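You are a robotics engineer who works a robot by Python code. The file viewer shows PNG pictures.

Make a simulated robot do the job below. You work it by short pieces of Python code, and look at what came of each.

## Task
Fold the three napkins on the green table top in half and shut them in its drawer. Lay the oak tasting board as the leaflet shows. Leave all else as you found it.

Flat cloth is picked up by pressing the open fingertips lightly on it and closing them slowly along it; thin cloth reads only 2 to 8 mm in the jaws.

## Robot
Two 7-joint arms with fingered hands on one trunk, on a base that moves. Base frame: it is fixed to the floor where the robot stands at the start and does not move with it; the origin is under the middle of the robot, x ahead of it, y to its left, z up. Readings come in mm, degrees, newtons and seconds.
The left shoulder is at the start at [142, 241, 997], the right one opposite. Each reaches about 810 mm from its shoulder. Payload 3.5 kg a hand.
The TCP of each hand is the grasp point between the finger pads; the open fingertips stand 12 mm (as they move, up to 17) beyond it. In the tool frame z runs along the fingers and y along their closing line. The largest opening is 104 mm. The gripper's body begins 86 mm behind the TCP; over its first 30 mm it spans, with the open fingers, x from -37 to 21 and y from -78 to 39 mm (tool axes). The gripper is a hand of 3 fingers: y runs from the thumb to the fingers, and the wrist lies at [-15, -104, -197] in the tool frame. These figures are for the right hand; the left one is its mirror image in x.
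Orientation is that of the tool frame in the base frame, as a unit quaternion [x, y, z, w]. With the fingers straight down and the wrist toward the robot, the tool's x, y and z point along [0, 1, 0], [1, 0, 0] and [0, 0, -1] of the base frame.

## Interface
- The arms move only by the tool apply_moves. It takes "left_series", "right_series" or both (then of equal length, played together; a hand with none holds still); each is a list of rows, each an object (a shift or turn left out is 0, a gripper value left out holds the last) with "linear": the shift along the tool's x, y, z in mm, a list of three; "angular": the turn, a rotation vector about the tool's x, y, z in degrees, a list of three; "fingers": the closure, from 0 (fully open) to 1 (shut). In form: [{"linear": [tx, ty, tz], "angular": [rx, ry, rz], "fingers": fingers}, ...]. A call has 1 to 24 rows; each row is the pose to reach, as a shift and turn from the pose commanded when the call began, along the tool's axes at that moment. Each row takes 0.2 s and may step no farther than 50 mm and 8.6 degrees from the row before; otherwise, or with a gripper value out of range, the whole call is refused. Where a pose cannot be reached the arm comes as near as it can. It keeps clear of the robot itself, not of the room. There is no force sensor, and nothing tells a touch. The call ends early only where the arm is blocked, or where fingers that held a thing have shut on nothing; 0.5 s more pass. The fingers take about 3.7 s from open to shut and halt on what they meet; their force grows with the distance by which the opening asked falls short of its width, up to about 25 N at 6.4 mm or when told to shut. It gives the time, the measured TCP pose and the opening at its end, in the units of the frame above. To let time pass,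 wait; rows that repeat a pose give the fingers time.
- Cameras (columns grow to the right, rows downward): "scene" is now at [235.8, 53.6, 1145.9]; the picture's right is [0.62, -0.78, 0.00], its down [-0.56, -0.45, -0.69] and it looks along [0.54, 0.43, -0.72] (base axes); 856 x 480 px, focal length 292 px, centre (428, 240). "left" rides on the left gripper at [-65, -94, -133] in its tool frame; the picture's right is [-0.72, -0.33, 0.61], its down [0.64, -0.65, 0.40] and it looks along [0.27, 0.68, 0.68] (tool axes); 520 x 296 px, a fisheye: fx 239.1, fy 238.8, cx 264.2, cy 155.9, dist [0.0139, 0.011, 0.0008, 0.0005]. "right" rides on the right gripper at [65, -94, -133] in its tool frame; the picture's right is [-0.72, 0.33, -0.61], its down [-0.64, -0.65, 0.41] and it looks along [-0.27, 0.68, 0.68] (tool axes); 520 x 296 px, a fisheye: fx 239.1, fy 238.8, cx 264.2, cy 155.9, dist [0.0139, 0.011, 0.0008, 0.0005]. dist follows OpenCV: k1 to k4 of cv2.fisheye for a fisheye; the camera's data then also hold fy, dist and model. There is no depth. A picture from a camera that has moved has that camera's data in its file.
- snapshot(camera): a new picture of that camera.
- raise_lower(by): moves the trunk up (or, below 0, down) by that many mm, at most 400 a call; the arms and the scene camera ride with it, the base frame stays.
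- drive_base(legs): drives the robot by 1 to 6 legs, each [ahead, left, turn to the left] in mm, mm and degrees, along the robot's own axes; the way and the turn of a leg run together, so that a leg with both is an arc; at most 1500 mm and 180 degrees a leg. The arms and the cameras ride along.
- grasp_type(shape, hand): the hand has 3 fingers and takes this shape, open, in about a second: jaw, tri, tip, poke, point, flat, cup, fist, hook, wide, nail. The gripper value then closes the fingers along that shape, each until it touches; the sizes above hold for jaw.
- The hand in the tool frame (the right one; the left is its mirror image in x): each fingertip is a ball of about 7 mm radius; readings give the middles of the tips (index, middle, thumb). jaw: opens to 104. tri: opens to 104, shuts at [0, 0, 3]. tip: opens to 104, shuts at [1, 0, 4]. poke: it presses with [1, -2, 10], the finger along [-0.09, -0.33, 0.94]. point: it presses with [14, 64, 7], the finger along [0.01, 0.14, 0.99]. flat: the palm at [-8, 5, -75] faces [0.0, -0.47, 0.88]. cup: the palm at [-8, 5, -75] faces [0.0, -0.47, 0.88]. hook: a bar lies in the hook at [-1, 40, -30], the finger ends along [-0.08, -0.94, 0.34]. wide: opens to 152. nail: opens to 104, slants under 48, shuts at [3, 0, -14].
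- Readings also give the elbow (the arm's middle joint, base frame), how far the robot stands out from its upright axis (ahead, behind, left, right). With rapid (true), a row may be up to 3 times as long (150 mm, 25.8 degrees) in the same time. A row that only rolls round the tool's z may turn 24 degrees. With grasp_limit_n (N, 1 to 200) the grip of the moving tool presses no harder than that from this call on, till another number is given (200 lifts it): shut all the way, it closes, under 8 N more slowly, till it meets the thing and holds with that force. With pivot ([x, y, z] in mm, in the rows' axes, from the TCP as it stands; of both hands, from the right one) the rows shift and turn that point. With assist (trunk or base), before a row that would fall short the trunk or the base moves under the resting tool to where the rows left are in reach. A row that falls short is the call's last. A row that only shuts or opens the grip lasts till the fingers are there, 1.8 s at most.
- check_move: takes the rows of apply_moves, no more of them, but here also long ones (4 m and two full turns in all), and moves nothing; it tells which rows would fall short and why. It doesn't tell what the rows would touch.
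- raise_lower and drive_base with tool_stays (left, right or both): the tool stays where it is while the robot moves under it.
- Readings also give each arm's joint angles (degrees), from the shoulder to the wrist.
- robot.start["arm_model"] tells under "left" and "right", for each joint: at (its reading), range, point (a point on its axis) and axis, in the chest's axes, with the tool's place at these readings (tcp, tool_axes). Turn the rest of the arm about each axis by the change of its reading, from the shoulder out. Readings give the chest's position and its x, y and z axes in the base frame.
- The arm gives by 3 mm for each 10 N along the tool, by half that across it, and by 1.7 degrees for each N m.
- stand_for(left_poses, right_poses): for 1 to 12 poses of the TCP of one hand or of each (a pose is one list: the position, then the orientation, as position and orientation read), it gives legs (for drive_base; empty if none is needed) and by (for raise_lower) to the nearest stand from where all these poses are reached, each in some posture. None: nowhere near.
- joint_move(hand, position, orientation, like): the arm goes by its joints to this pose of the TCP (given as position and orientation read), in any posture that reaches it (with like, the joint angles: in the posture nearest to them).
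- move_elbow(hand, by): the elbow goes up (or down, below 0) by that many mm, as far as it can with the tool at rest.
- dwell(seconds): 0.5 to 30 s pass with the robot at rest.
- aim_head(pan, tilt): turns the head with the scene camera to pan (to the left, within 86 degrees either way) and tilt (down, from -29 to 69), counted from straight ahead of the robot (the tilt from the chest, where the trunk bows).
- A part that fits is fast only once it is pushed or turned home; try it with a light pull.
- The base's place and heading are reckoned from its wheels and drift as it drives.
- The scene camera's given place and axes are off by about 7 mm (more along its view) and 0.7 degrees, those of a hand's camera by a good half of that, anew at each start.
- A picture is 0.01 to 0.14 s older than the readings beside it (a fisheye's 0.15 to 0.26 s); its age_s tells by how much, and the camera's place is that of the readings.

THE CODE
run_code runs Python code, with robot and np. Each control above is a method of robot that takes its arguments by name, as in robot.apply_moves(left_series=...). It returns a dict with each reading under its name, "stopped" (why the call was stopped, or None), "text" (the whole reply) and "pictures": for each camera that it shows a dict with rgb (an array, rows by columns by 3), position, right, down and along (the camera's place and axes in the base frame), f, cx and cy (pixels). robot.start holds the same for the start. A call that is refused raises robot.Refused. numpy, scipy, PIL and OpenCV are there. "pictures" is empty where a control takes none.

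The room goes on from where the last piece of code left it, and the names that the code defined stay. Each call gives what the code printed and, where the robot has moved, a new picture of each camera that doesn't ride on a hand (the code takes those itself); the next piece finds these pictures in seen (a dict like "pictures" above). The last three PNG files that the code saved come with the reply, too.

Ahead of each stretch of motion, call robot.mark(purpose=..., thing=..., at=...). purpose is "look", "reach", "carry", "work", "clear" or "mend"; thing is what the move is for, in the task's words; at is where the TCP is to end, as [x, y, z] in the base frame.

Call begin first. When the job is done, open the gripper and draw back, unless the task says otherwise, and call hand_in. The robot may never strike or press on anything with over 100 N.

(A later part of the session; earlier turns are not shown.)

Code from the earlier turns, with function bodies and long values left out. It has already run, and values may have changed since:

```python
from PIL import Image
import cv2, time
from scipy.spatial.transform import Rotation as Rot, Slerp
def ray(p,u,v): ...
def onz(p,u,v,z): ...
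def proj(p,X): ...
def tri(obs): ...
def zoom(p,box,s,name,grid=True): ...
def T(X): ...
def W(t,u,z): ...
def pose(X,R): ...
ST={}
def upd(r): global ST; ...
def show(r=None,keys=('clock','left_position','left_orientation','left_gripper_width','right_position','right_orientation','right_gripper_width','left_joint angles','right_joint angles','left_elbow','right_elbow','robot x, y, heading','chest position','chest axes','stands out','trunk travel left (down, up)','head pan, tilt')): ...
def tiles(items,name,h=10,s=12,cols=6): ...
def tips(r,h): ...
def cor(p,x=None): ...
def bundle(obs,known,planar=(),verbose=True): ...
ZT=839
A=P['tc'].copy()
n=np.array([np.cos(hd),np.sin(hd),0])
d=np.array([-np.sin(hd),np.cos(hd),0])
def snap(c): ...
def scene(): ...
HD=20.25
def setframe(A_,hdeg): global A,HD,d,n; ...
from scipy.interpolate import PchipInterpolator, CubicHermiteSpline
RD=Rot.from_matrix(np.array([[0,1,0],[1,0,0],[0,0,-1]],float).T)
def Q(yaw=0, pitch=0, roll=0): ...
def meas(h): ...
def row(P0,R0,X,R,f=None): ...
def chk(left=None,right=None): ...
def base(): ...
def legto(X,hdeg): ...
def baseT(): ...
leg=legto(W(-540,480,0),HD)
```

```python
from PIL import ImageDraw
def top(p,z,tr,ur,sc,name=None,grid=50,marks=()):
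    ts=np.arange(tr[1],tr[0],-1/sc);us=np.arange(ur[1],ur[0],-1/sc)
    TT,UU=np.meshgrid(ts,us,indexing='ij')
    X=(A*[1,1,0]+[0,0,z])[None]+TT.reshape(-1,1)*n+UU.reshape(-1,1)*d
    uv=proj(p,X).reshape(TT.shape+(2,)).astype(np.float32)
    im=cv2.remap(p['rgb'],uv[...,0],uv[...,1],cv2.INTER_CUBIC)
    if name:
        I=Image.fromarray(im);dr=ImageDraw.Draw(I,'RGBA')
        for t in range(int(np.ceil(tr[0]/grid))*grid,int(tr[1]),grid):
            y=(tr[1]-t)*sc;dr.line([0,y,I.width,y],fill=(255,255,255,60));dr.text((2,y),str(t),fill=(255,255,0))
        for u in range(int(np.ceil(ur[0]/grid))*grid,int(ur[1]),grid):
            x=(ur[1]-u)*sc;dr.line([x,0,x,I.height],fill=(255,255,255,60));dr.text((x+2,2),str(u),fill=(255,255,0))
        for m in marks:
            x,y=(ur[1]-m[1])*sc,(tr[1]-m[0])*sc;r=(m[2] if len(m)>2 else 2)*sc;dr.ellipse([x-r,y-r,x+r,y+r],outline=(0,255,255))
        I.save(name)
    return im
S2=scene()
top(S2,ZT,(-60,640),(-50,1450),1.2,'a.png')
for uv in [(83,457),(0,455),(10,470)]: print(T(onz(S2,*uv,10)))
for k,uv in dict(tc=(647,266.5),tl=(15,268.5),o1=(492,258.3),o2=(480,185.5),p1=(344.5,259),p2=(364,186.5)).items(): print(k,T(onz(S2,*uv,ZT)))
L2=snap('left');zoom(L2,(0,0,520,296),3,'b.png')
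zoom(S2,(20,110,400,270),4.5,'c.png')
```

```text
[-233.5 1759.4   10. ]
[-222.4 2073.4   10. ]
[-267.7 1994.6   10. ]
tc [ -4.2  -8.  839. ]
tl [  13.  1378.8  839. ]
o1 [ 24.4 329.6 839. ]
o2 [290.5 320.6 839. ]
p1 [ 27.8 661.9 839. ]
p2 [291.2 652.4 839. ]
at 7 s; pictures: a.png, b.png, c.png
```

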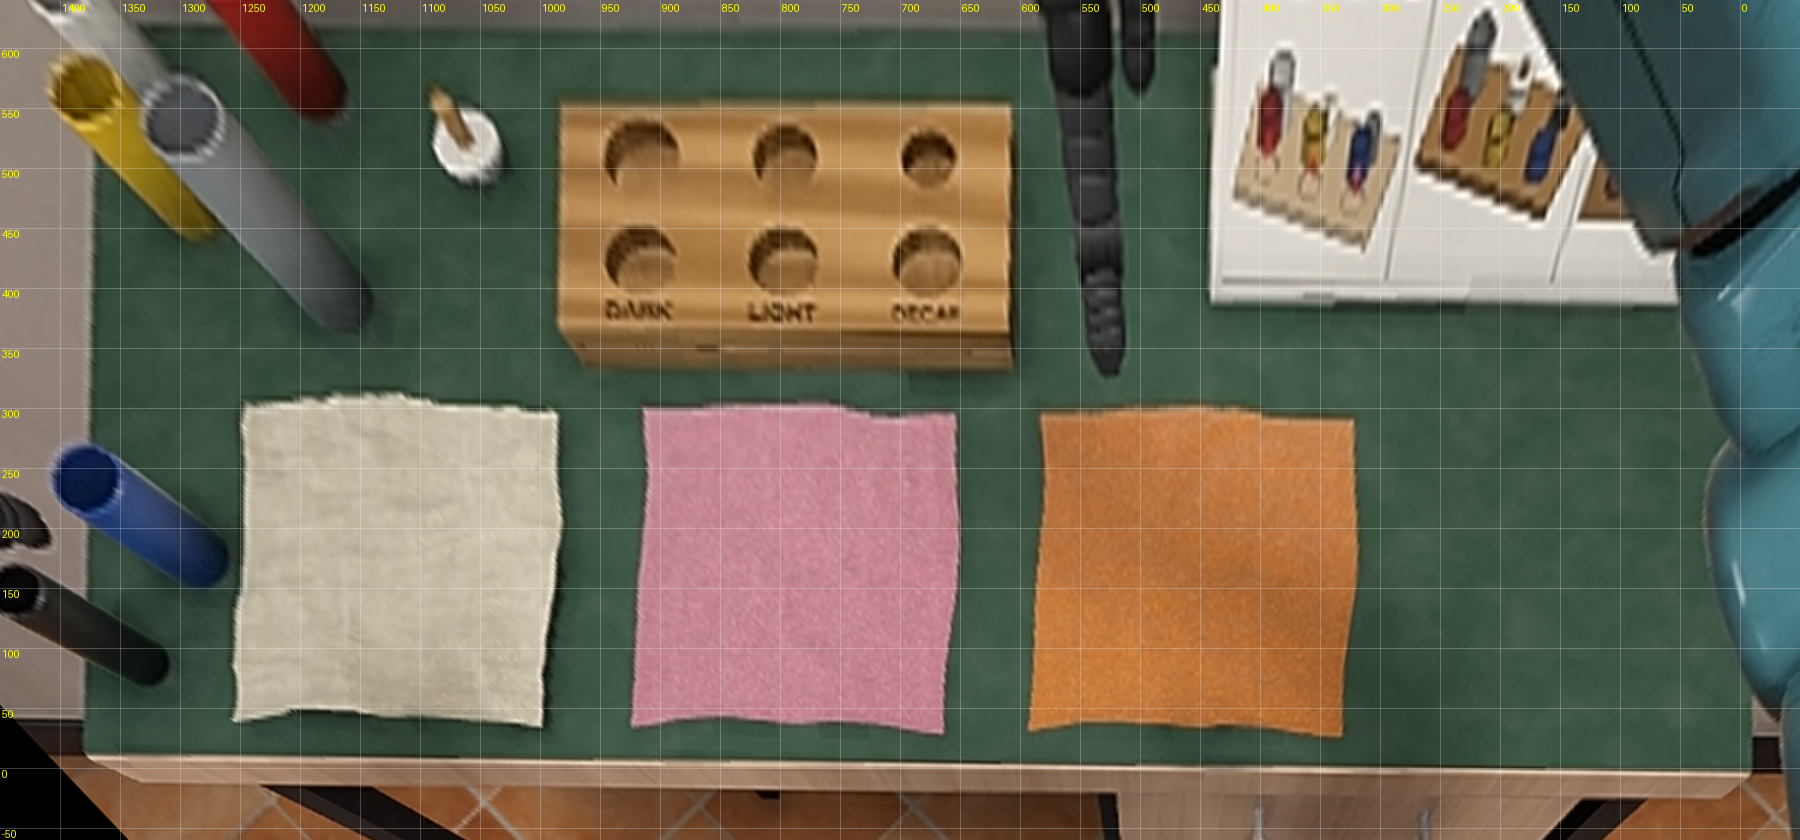

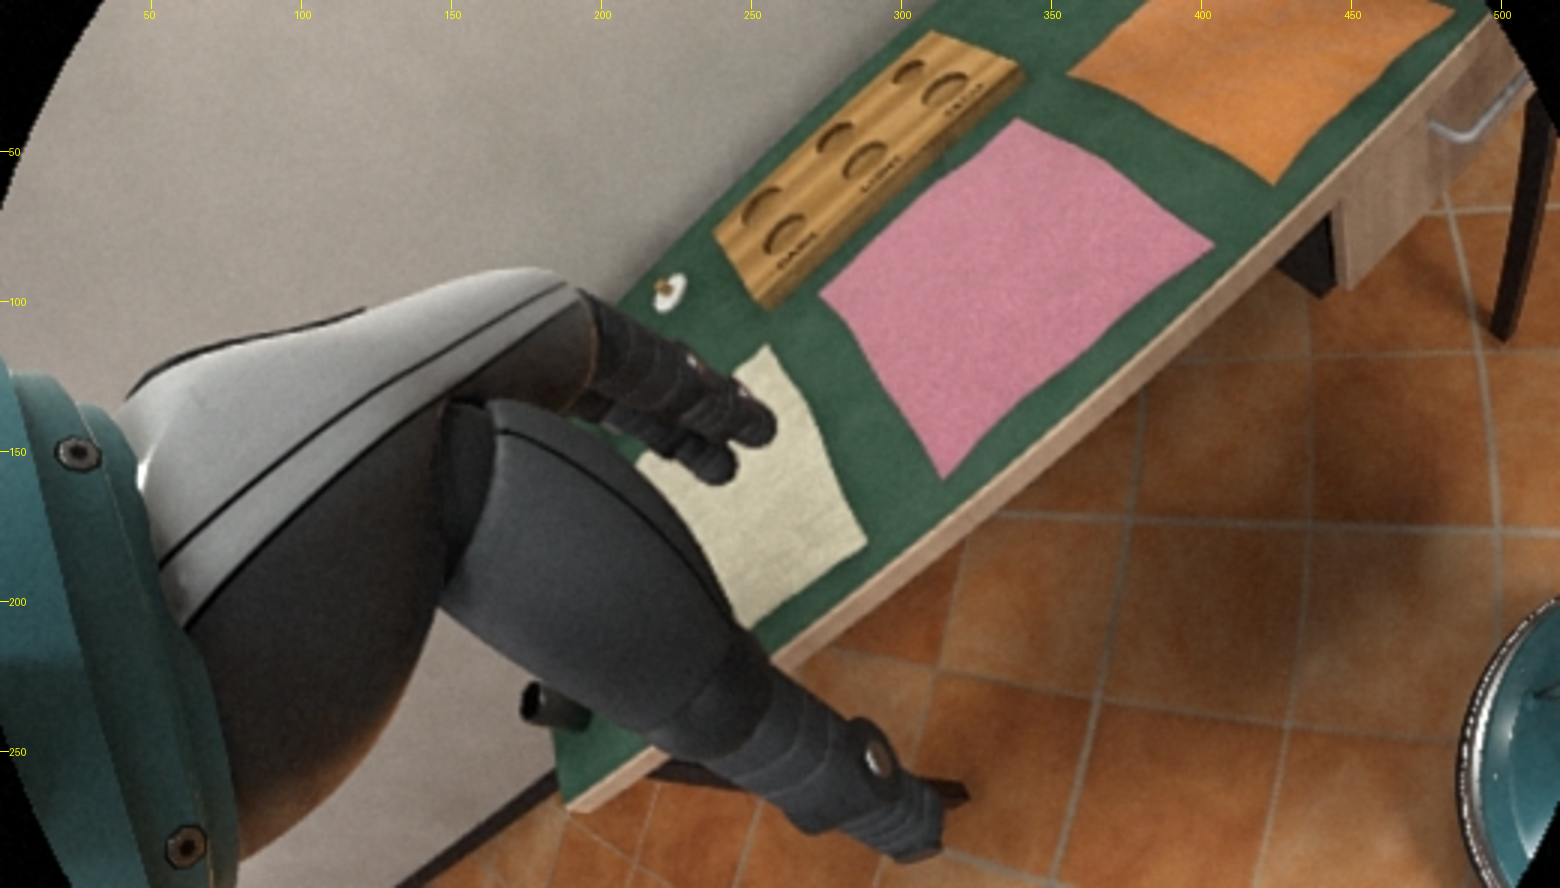

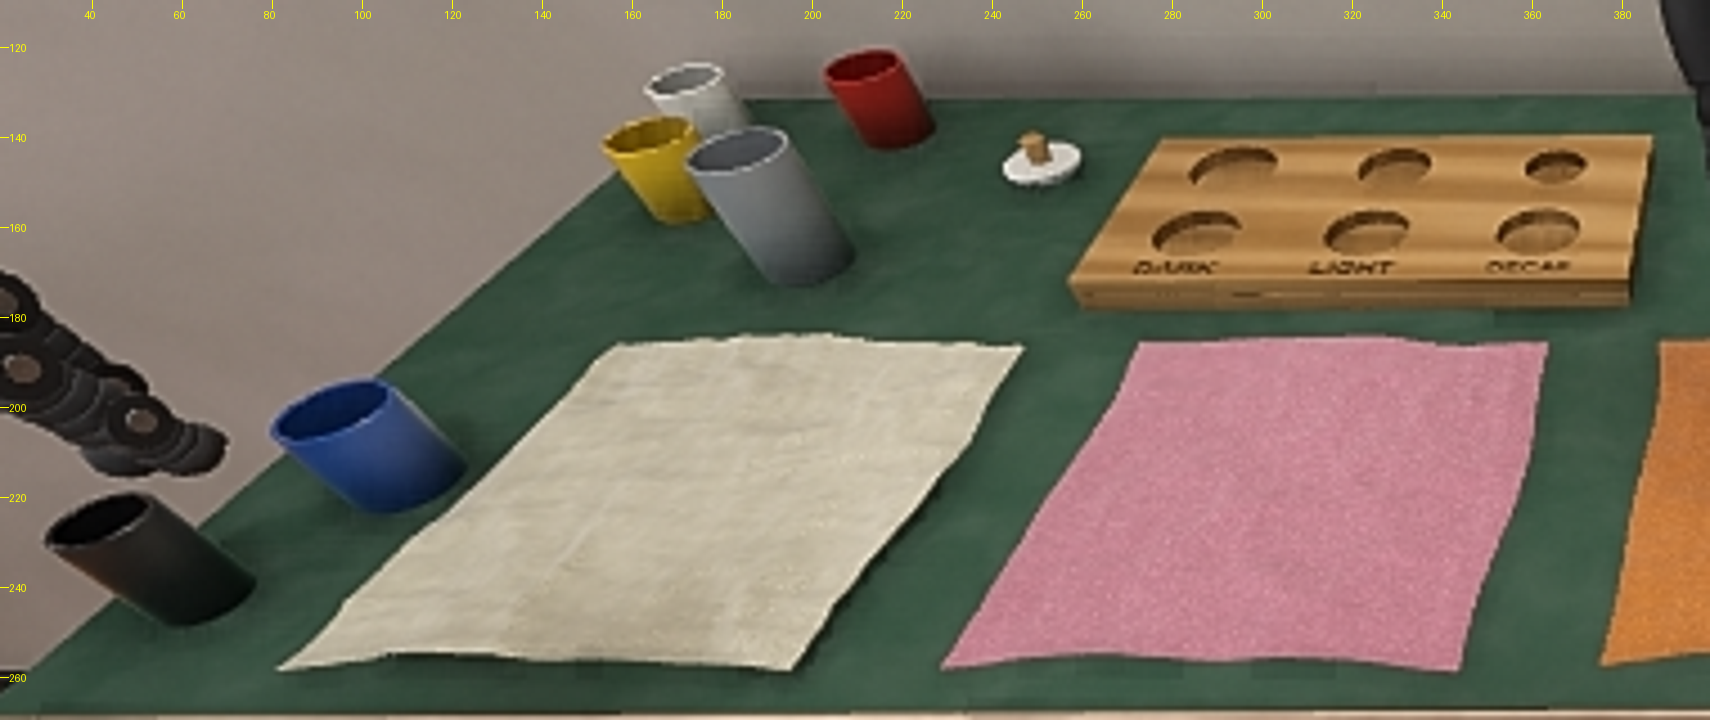

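```python
from scipy.ndimage import map_coordinates
def samp(p,Xs):
    uv=proj(p,Xs);img=p['rgb'].astype(float)
    ok=(uv[:,0]>1)&(uv[:,0]<img.shape[1]-2)&(uv[:,1]>1)&(uv[:,1]<img.shape[0]-2)
    return np.stack([map_coordinates(img[...,c],[uv[:,1],uv[:,0]],order=1,mode='nearest') for c in range(3)],1),ok
def isgreen(c): return (c[...,1]-c[...,0]>12)&(c[...,1]-c[...,2]>6)
def edgept(p,t,u,dt,du,w=30):
    ss=np.arange(-w,w,.5);Xs=np.array([W(t+dt*k,u+du*k,ZT) for k in ss]);c,ok=samp(p,Xs)
    if not ok.all(): return None
    g=isgreen(c);gi=c[:,1]-c[:,0]
    idx=[i for i in range(8,len(ss)-16) if g[i-8:i+1].all() and not g[i+1:].any()]
    if not idx: return None
    i=idx[-1];gin=np.median(gi[max(0,i-14):i-4]);gout=gi[i+3:i+14].min()
    if gout>0: return None
    mid=(gin+gout)/2;j=i-6
    while gi[j+1]>mid: j+=1
    k=ss[j]+.5*(gi[j]-mid)/(gi[j]-gi[j+1]+1e-9)
    return t+dt*k,u+du*k
TL=1387.
def robfit(x,y):
    x=np.array(x);y=np.array(y);best=None;rs=np.random.RandomState(0)
    for _ in range(200):
        i,j=rs.choice(len(x),2,replace=False)
        if abs(x[i]-x[j])<100: continue
        k=(y[j]-y[i])/(x[j]-x[i]);m=np.abs(y-y[i]-k*(x-x[i]))<1.5
        if best is None or m.sum()>best.sum(): best=m
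    return np.polyfit(x[best],y[best],1),best.sum()
def register(p,apply=True,w=30):
    for it in range(2):
        F=[e for e in (edgept(p,0,u,-1,0,w) for u in np.arange(30,1360,10)) if e]
        (k,b),m=robfit([e[1] for e in F],[e[0] for e in F])
        newA=W(b,0,ZT);newH=HD-np.degrees(np.arctan(k));old=(A.copy(),HD)
        setframe(newA,newH)
        Rr=[e[1] for e in (edgept(p,t,0,0,-1,w) for t in np.arange(20,360,10)) if e]
        Ll=[e[1] for e in (edgept(p,t,TL,0,1,w) for t in np.arange(20,400,10)) if e]
        bu=baseT()[1];est=[];wt=[]
        if len(Rr)>3: est.append(np.median(Rr));wt.append(1/(300+abs(bu))**2)
        if len(Ll)>3: est.append(np.median(Ll)-TL);wt.append(1/(300+abs(TL-bu))**2)
        du=np.average(est,weights=wt) if est else 0
        setframe(W(0,du,ZT),HD)
        print('reg: dt %.1f dH %.2f n %d/%d du %.1f'%(b,newH-old[1],m,len(F),du),np.round(est,1),len(Rr),len(Ll))
    print('base',baseT())
register(S2)
for k,uv in dict(o1=(492,258.3),o2=(480,185.5),p1=(344.5,259),p2=(364,186.5)).items(): print(k,T(onz(S2,*uv,ZT)))
tiles([('h',S2,*proj(S2,W(-16,u,756))) for u in (240,295,395)]+[('h',L2,*proj(L2,W(-16,u,756))) for u in (350,395)],'a.png',h=14,s=9)
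```

```text
reg: dt -1.2 dH -0.58 n 133/133 du -9.2 [ -8.9 -10. ] 5 25
reg: dt 0.0 dH 0.00 n 133/133 du 0.0 [ 0.3 -0.6] 5 25
base [-539.   490.8   -0.2]
o1 [ 22.2 339.  839. ]
o2 [288.4 332.7 839. ]
p1 [ 22.3 671.4 839. ]
p2 [285.8 664.5 839. ]
at 7 s; pictures: a.png
```

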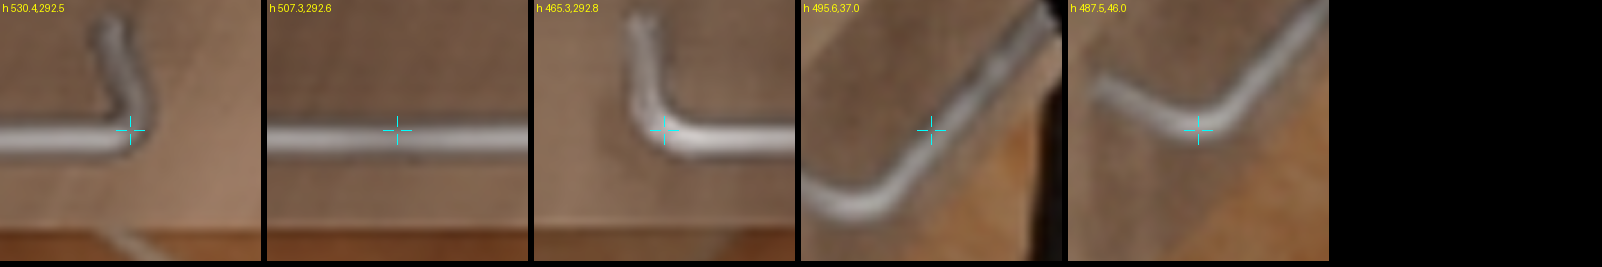

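```python
CMD={'left':None,'right':None};FC={'left':0.,'right':0.}
def cur(h): return CMD[h] if CMD[h] is not None else meas(h)
def QT(yaw=0,pitch=0,roll=0): return Q(HD+yaw,pitch,roll)
def fo(w): return 1-w/104.
def path(h,wps):
    # wps: (X,R,f or None,nrows); smooth monotone cubic through them, at rest at both ends
    P0,R0=cur(h);ks=[0];V=[np.concatenate([P0,np.zeros(3)])];fs=[FC[h]]
    for X,R,f,m in wps:
        ks.append(ks[-1]+m);V.append(np.concatenate([X,(R0.inv()*R).as_rotvec()]));fs.append(fs[-1] if f is None else f)
    V=np.array(V);ks=np.array(ks,float)
    D=PchipInterpolator(ks,V).derivative()(ks) if len(ks)>2 else np.zeros_like(V)
    D[0]=.35*(V[1]-V[0])/(ks[1]-ks[0]);D[-1]=0
    sp=CubicHermiteSpline(ks,V,D);out=[]
    for k in range(1,int(ks[-1])+1):
        v=sp(k);out.append((v[:3],R0*Rot.from_rotvec(v[3:]),np.interp(k,ks,fs)))
    return out
def play(left=None,right=None,check=True,dry=False,**kw):
    seq={h:w for h,w in(('left',left),('right',right)) if w}
    N=max(len(w) for w in seq.values())
    for h in seq: seq[h]=list(seq[h])+[seq[h][-1]]*(N-len(seq[h]))
    for h,w in seq.items():
        Pp,Rp=cur(h);ms=ma=0
        for X,R,f in w:
            ms=max(ms,np.linalg.norm(X-Pp));ma=max(ma,np.degrees((Rp.inv()*R).magnitude()));Pp,Rp=X,R
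        if ms>49.5 or ma>8.5 or dry: print(h,'rows',N,'max step',round(ms,1),round(ma,1))
        if (ms>49.5 or ma>8.5) and not dry: raise Exception('step too long')
    if check or dry:
        idx=np.unique(np.round(np.linspace(0,N-1,min(N,24))).astype(int))
        r=robot.check_move(**{h+'_series':[row(*cur(h),*w[i][:2]) for i in idx] for h,w in seq.items()})
        ok='fall short' not in r['text']
        if dry or not ok: print('\n'.join(l for l in r['text'].split('\n') if 'fingertips' not in l))
        if dry: return ok
        if not ok: raise Exception('out of reach')
    nch=(N+23)//24;cuts=np.round(np.linspace(0,N,nch+1)).astype(int)
    for a,b in zip(cuts[:-1],cuts[1:]):
        r=upd(robot.apply_moves(**{h+'_series':[row(*cur(h),*x) for x in w[a:b]] for h,w in seq.items()},**kw))
        for h,w in seq.items(): CMD[h]=w[b-1][:2];FC[h]=w[b-1][2] if w[b-1][2] is not None else FC[h]
        if r.get('stopped'):
            print(r['text'])
            for h in seq: CMD[h]=None
            raise Exception('stopped')
    rep(*seq.keys())
def go(left=None,right=None,**kw): return play(left=path('left',left) if left else None,right=path('right',right) if right else None,**kw)
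def rep(*hs):
    for h in hs or('left','right'):
        X,R=meas(h);e=''
        if CMD[h] is not None: e='err %s %s'%(T(X)-T(CMD[h][0]),np.degrees((CMD[h][1].inv()*R).as_rotvec()))
        print(h,'T',T(X),'w',ST[h+'_gripper_width'],e,'q',ST[h+'_joint angles'],'elb',T(np.array(ST[h+'_elbow'],float)),'tips',ST[h+'_fingertips'])
    print('t',ST['clock'],'chest z',ST['chest position'][2])
def fl(X): return [float(v) for v in X]
HB=np.array([-18.5,290,755.5])
Rh=QT(0,50);zt=Rh.apply([0,0,1])
robot.mark(purpose="reach",thing="the drawer's handle",at=fl(W(*HB)))
go(right=[(W(-60,370,950),QT(0,25),fo(65),7),(W(*HB)-45*zt,Rh,fo(32),9)])
R3=snap('right');zoom(R3,(0,0,520,296),3,'a.png')
```

```text
right T [-52.7 290.2 784.2] w 28.6 err [ 0.3  0.2 -0.2] [-0.   0.  -0.3] q [47.5, 42.2, -105.5, 98.5, -57.3, -79.9, 125.0] elb [-325.1   66.8 1010. ] tips [[5.8, 22.1, 3.9], [-11.2, 23.2, 3.7], [-0.5, -23.4, 2.6]]
t 10.5 chest z 1203.3
at 10 s; pictures: scene, a.png
```

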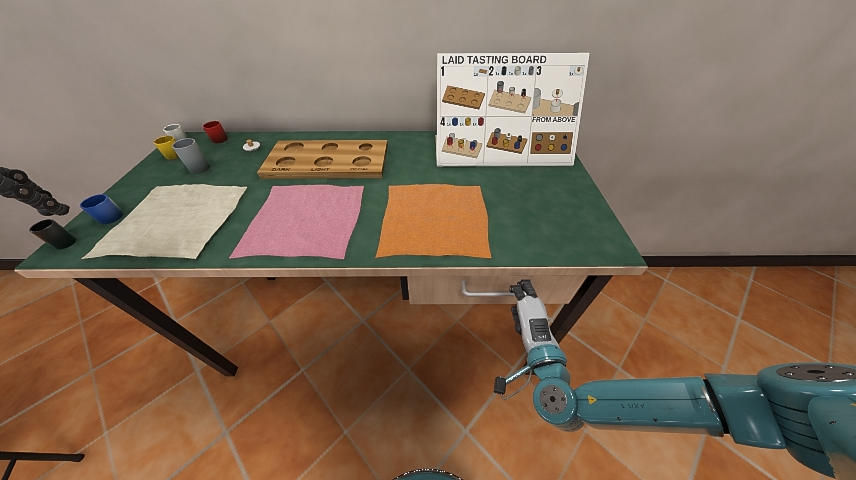

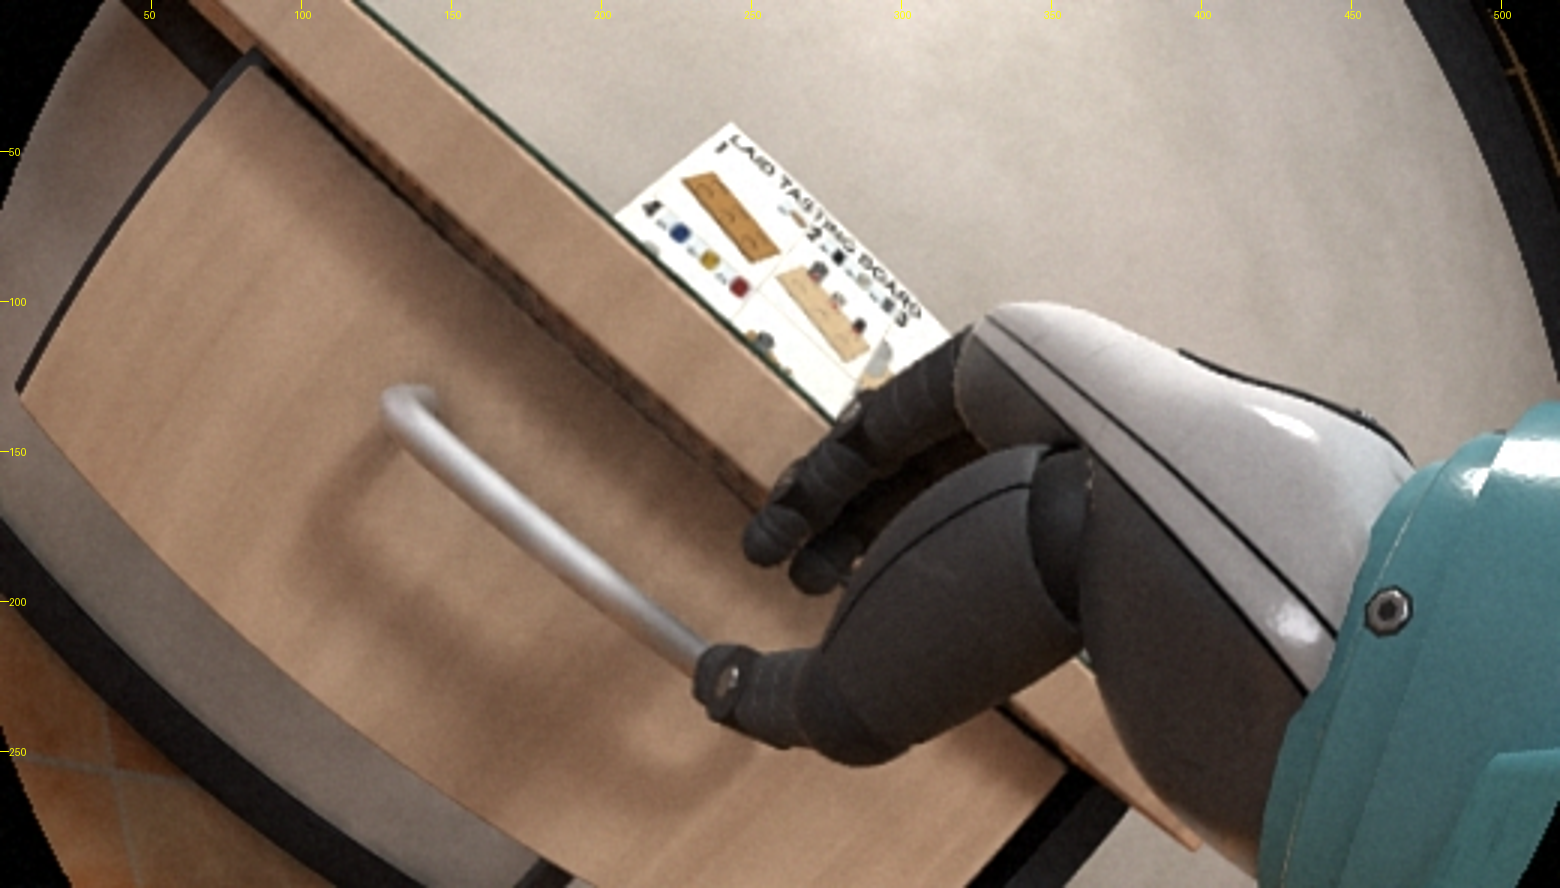

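```python
def overlay(p,Xs,box,sc,name,r=2):
    zoom(p,box,sc,name);I=Image.open(name);dr=ImageDraw.Draw(I)
    for uv in proj(p,np.array(Xs)):
        x,y=(uv[0]-box[0]+.5)*sc,(uv[1]-box[1]+.5)*sc;dr.ellipse([x-r,y-r,x+r,y+r],fill=(0,255,255))
    I.save(name)
overlay(R3,[W(HB[0],u,HB[2]) for u in range(240,400,10)]+[W(0,u,ZT) for u in range(240,400,10)]+list(tips(ST,'right')),(100,50,340,270),5,'a.png')
G=W(*HB)+5*zt
go(right=[(G,Rh,None,4),(G-n*150,Rh,None,8),(G-n*300,Rh,None,8)],dry=True)
```

```text
right rows 20 max step 24.9 0.0
every row is in reach
at 10 s; pictures: scene, a.png
```

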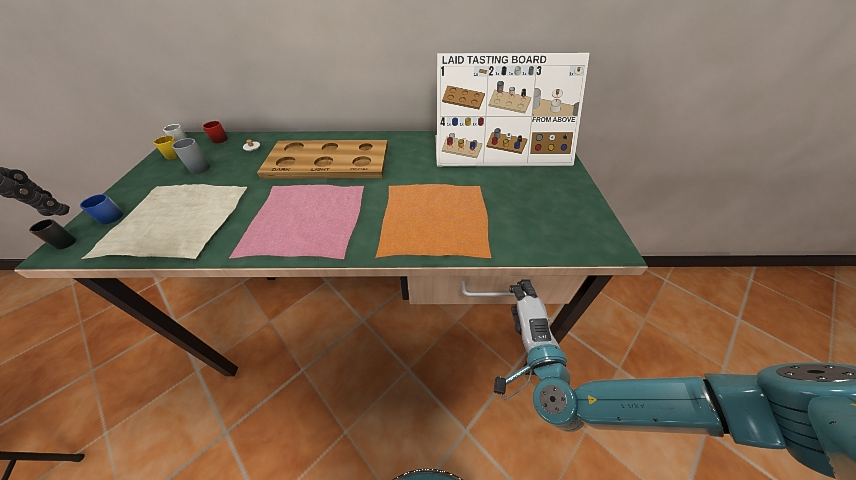

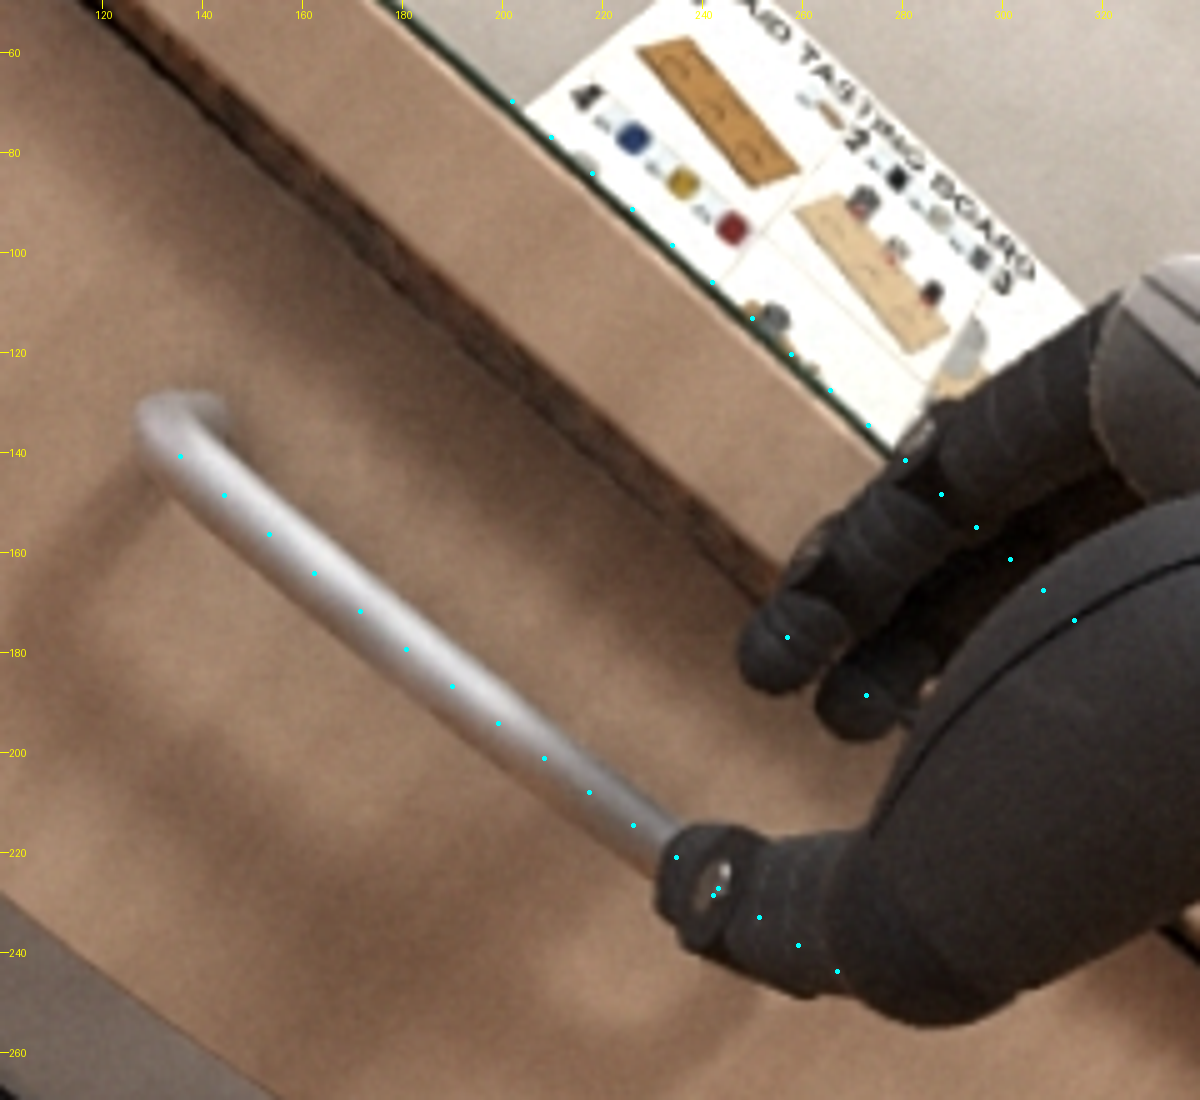

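```python
G=W(*HB)+np.array([0,0,.5])+5*zt
w=path('right',[(G,Rh,None,5)]);w+= [(G,Rh,1.0)]
play(right=w)
R3=snap('right');zoom(R3,(100,50,340,270),4,'a.png')
```

```text
right T [-11.7 290.1 750.4] w 0.0 err [ 2.9  0.1 -2.4] [ 0.2  0.  -0.2] q [47.3, 35.9, -103.5, 83.6, -57.2, -73.6, 131.6] elb [-313.1   94.3  996. ] tips [[5.9, 5.1, 3.7], [-12.3, 2.6, 1.9], [-0.3, -6.2, 2.2]]
t 13.3 chest z 1203.1
at 13 s; pictures: scene, a.png
```

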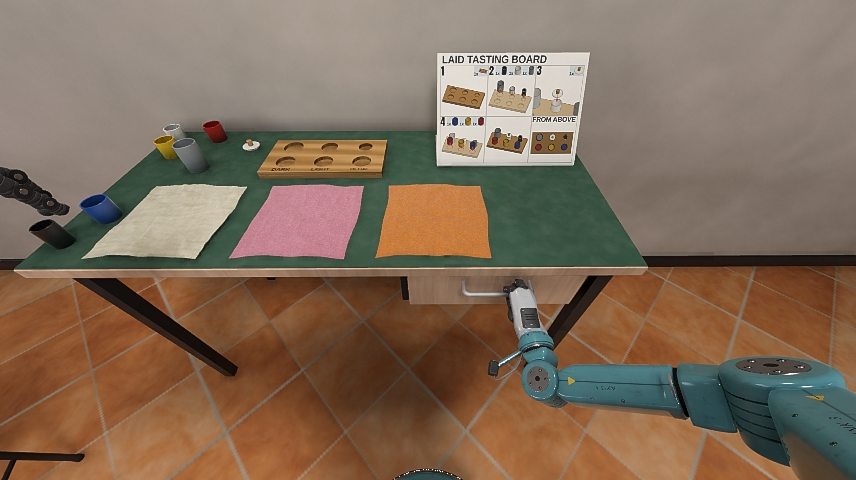

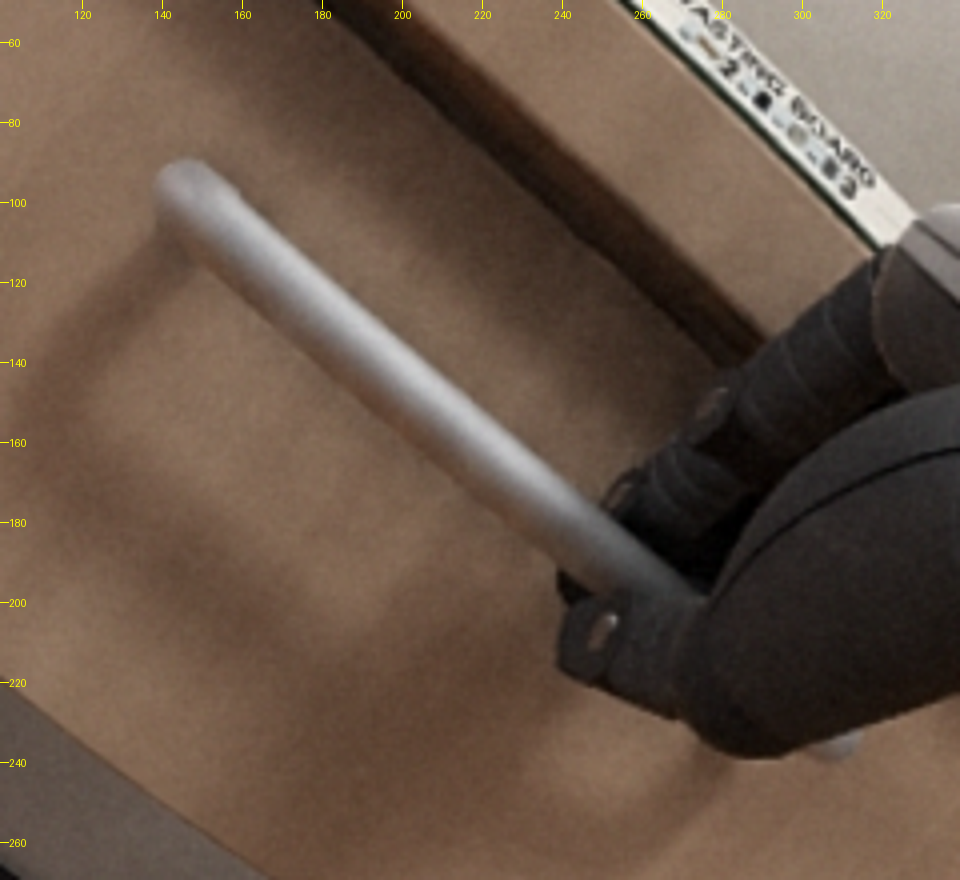

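```python
G=G+n*1.5-[0,0,1.5]
robot.mark(purpose="work",thing="the drawer: pull it open",at=fl(G-n*200))
go(right=[(G-n*20,Rh,None,3),(G-n*200,Rh,None,9)])
S3=scene();zoom(S3,(380,240,680,480),4,'a.png')
```

```text
right T [-208.2  290.6  750. ] w 0.0 err [ 4.9  0.6 -1.3] [-0.  -0.1  0.1] q [31.6, 42.4, -113.6, 102.6, -71.7, -98.2, 125.3] elb [-387.1   65.6  977. ] tips [[5.9, 5.1, 3.7], [-12.2, 1.6, 2.7], [-0.3, -6.2, 2.2]]
t 16.1 chest z 1203.7
at 16 s; pictures: scene, a.png
```

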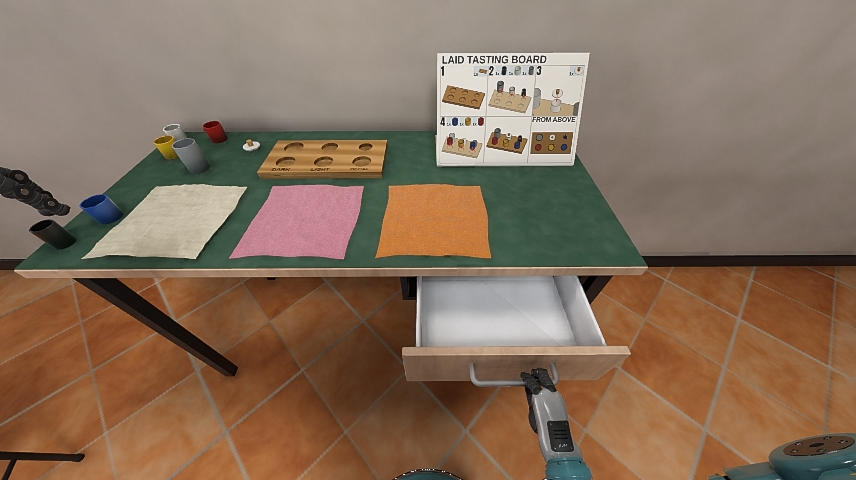

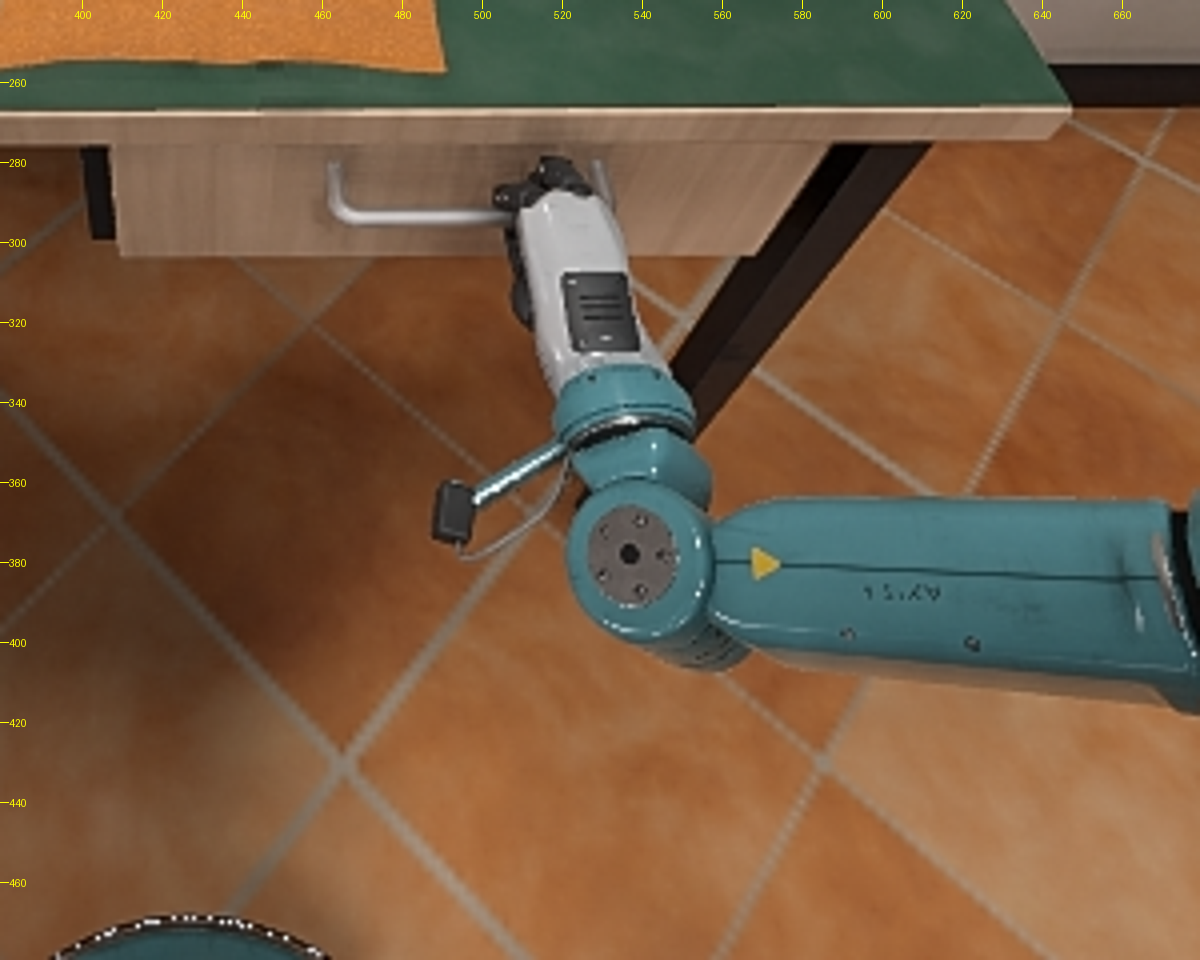

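```python
S3=snap('scene');zoom(S3,(390,255,650,405),6,'a.png')
for z in (655,665,675): print(z,[T(onz(S3,*uv,z)) for uv in [(424,278),(551,278),(423,345),(575,345)]])
for z in (790,805): print(z,[T(onz(S3,*uv,z)) for uv in [(402,348),(630,347),(402,356),(418,345),(605,345),(419,278),(577,278)]])
```

```text
655 [array([ 97.1, 494.4, 655. ]), array([ 94.7, 127.5, 655. ]), array([-99.8, 496.3, 655. ]), array([-102.2,  125.8,  655. ])]
665 [array([ 90.1, 494.2, 665. ]), array([ 87.8, 132.7, 665. ]), array([-103.9,  496.1,  665. ]), array([-106.3,  130.9,  665. ])]
675 [array([ 83.2, 494.1, 675. ]), array([ 80.9, 137.8, 675. ]), array([-108.,  496.,  675.]), array([-110.3,  136.1,  675. ])]
790 [array([-161. ,  535.3,  790. ]), array([-161.8,   88.8,  790. ]), array([-176.5,  534.4,  790. ]), array([-155.2,  504.1,  790. ]), array([-157.5,  136.1,  790. ]), array([  3.8, 504.4, 790. ]), array([  1.4, 135.9, 790. ])]
805 [array([-167.,  534.,  805.]), array([-167.8,   99.3,  805. ]), array([-182.1,  533.2,  805. ]), array([-161.3,  503.6,  805. ]), array([-163.6,  145.4,  805. ]), array([ -6.6, 503.9, 805. ]), array([ -8.9, 145.2, 805. ])]
at 16 s; pictures: a.png
```

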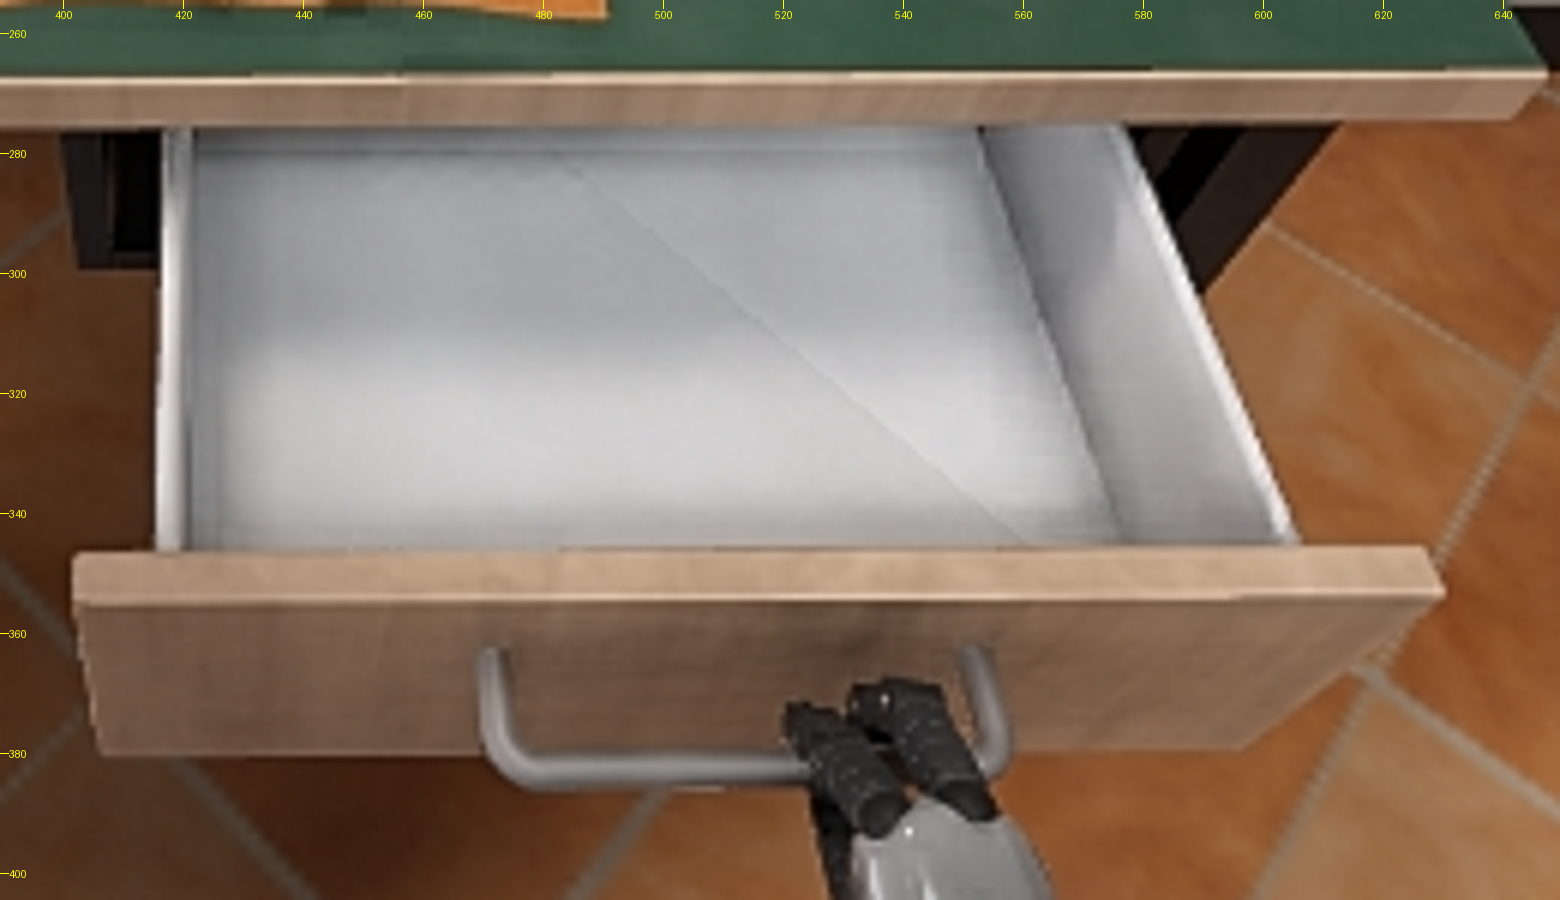

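```python
L3=snap('left');zoom(L3,(380,0,520,140),7,'a.png')
print(T(onz(S3,500,382.5,756)))
im=S3['rgb'].astype(float)
print(np.round(im[272:292,440:540].mean((1,2))))
zoom(S3,(405,265,475,300),14,'b.png');zoom(S3,(530,265,600,300),14,'c.png')
```

```text
[-215.4  346.7  756. ]
[123. 123. 123. 125. 112. 120. 128. 135. 126. 137. 145. 152. 159. 162. 165. 166. 168. 168. 169. 168.]
at 16 s; pictures: a.png, b.png, c.png
```

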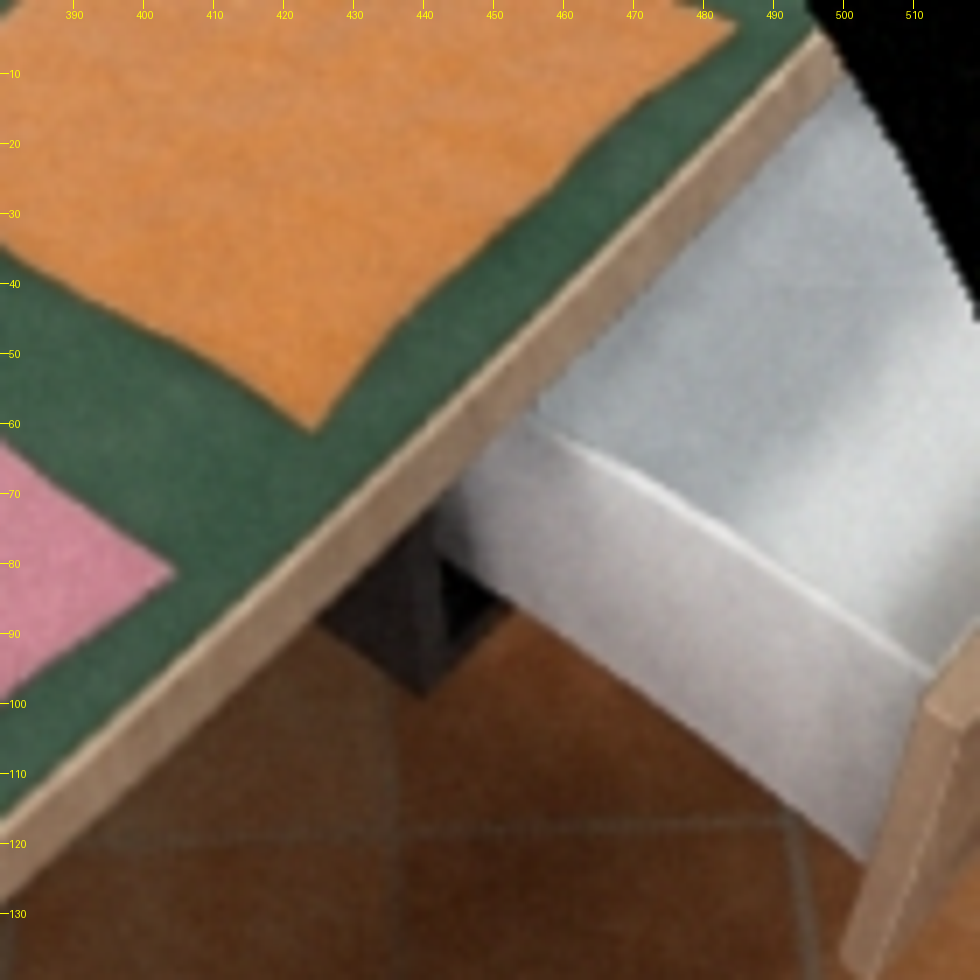

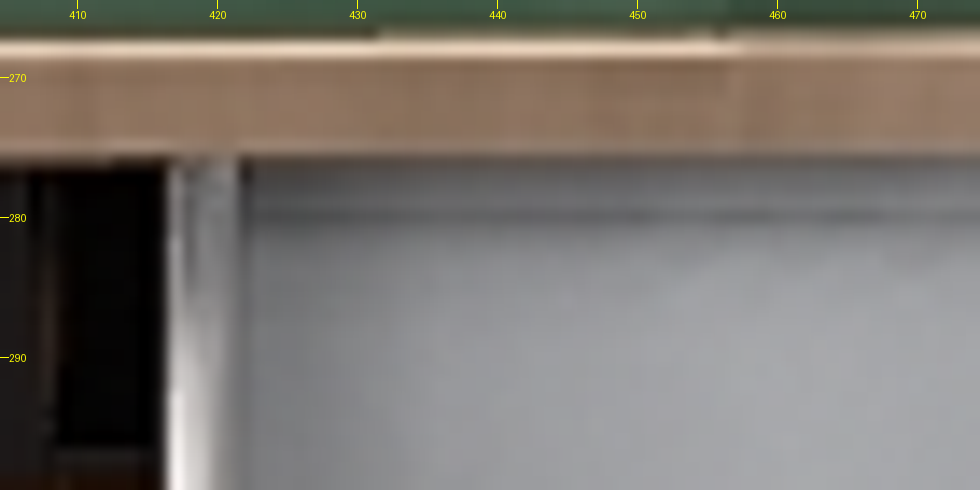

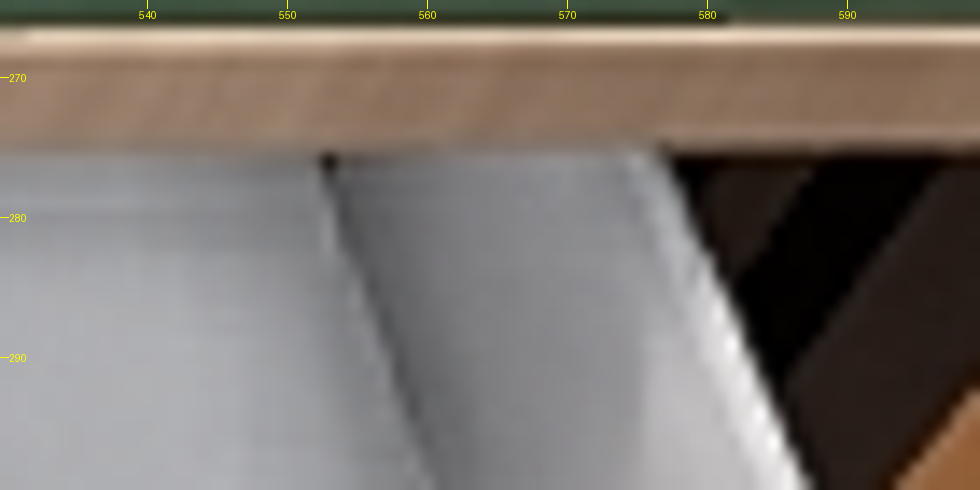

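```python
robot.mark(purpose="work",thing="the drawer: pull it open",at=fl(G-n*290))
pull=200
while pull<295:
    pull+=19
    play(right=[(G-n*(pull-9),Rh,None),(G-n*pull,Rh,None)],check=False)
    lag=(meas('right')[0]-CMD['right'][0])@n
    if lag>8.5 or ST['right_gripper_width']>3: break
print(pull,lag)
S3=snap('scene');zoom(S3,(390,255,700,465),5,'a.png')
```

```text
right T [-227.5  290.5  750. ] w 0.0 err [ 4.7  0.5 -1.3] [-0.   0.1  0. ] q [27.2, 43.1, -111.2, 102.9, -75.2, -98.3, 124.5] elb [-404.3   62.1  974. ] tips [[5.9, 5.1, 3.7], [-12.2, 1.6, 2.7], [-0.2, -4.8, 2.5]]
t 17.0 chest z 1204.3
right T [-245.7  290.5  750.1] w 0.0 err [ 5.5  0.5 -1.2] [-0.  -0.   0.2] q [23.8, 43.4, -110.1, 103.2, -77.8, -99.1, 123.8] elb [-417.3   61.5  971. ] tips [[5.9, 5.1, 3.7], [-12.2, 1.6, 2.7], [-0.3, -6.3, 2.1]]
t 17.9 chest z 1204.0
right T [-265.3  290.6  750. ] w 0.0 err [ 4.9  0.6 -1.3] [-0.  -0.   0.2] q [19.0, 44.0, -107.2, 103.3, -81.5, -99.0, 123.1] elb [-436.    59.7  968. ] tips [[6.7, 4.3, 4.7], [-11.0, 1.4, 2.7], [-0.3, -6.3, 2.1]]
t 18.7 chest z 1203.6
right T [-284.2  290.7  749.8] w 0.0 err [ 4.9  0.7 -1.5] [-0.  -0.1  0.3] q [15.5, 44.0, -106.2, 103.0, -84.1, -99.8, 122.9] elb [-449.9   59.3  966. ] tips [[6.2, 5.0, 4.5], [-9.6, 2.5, 2.0], [-0.3, -4.7, 1.9]]
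t 19.6 chest z 1203.9
right T [-302.8  290.6  749.8] w 0.0 err [ 5.3  0.6 -1.5] [-0.  -0.   0.2] q [10.8, 44.2, -103.4, 102.5, -87.6, -99.6, 122.7] elb [-467.9   59.4  966. ] tips [[6.2, 5.0, 4.5], [-9.6, 2.5, 2.0], [-0.3, -4.7, 1.9]]
t 20.3 chest z 1203.8
295 5.335303605928887
at 20 s; pictures: scene, a.png
```

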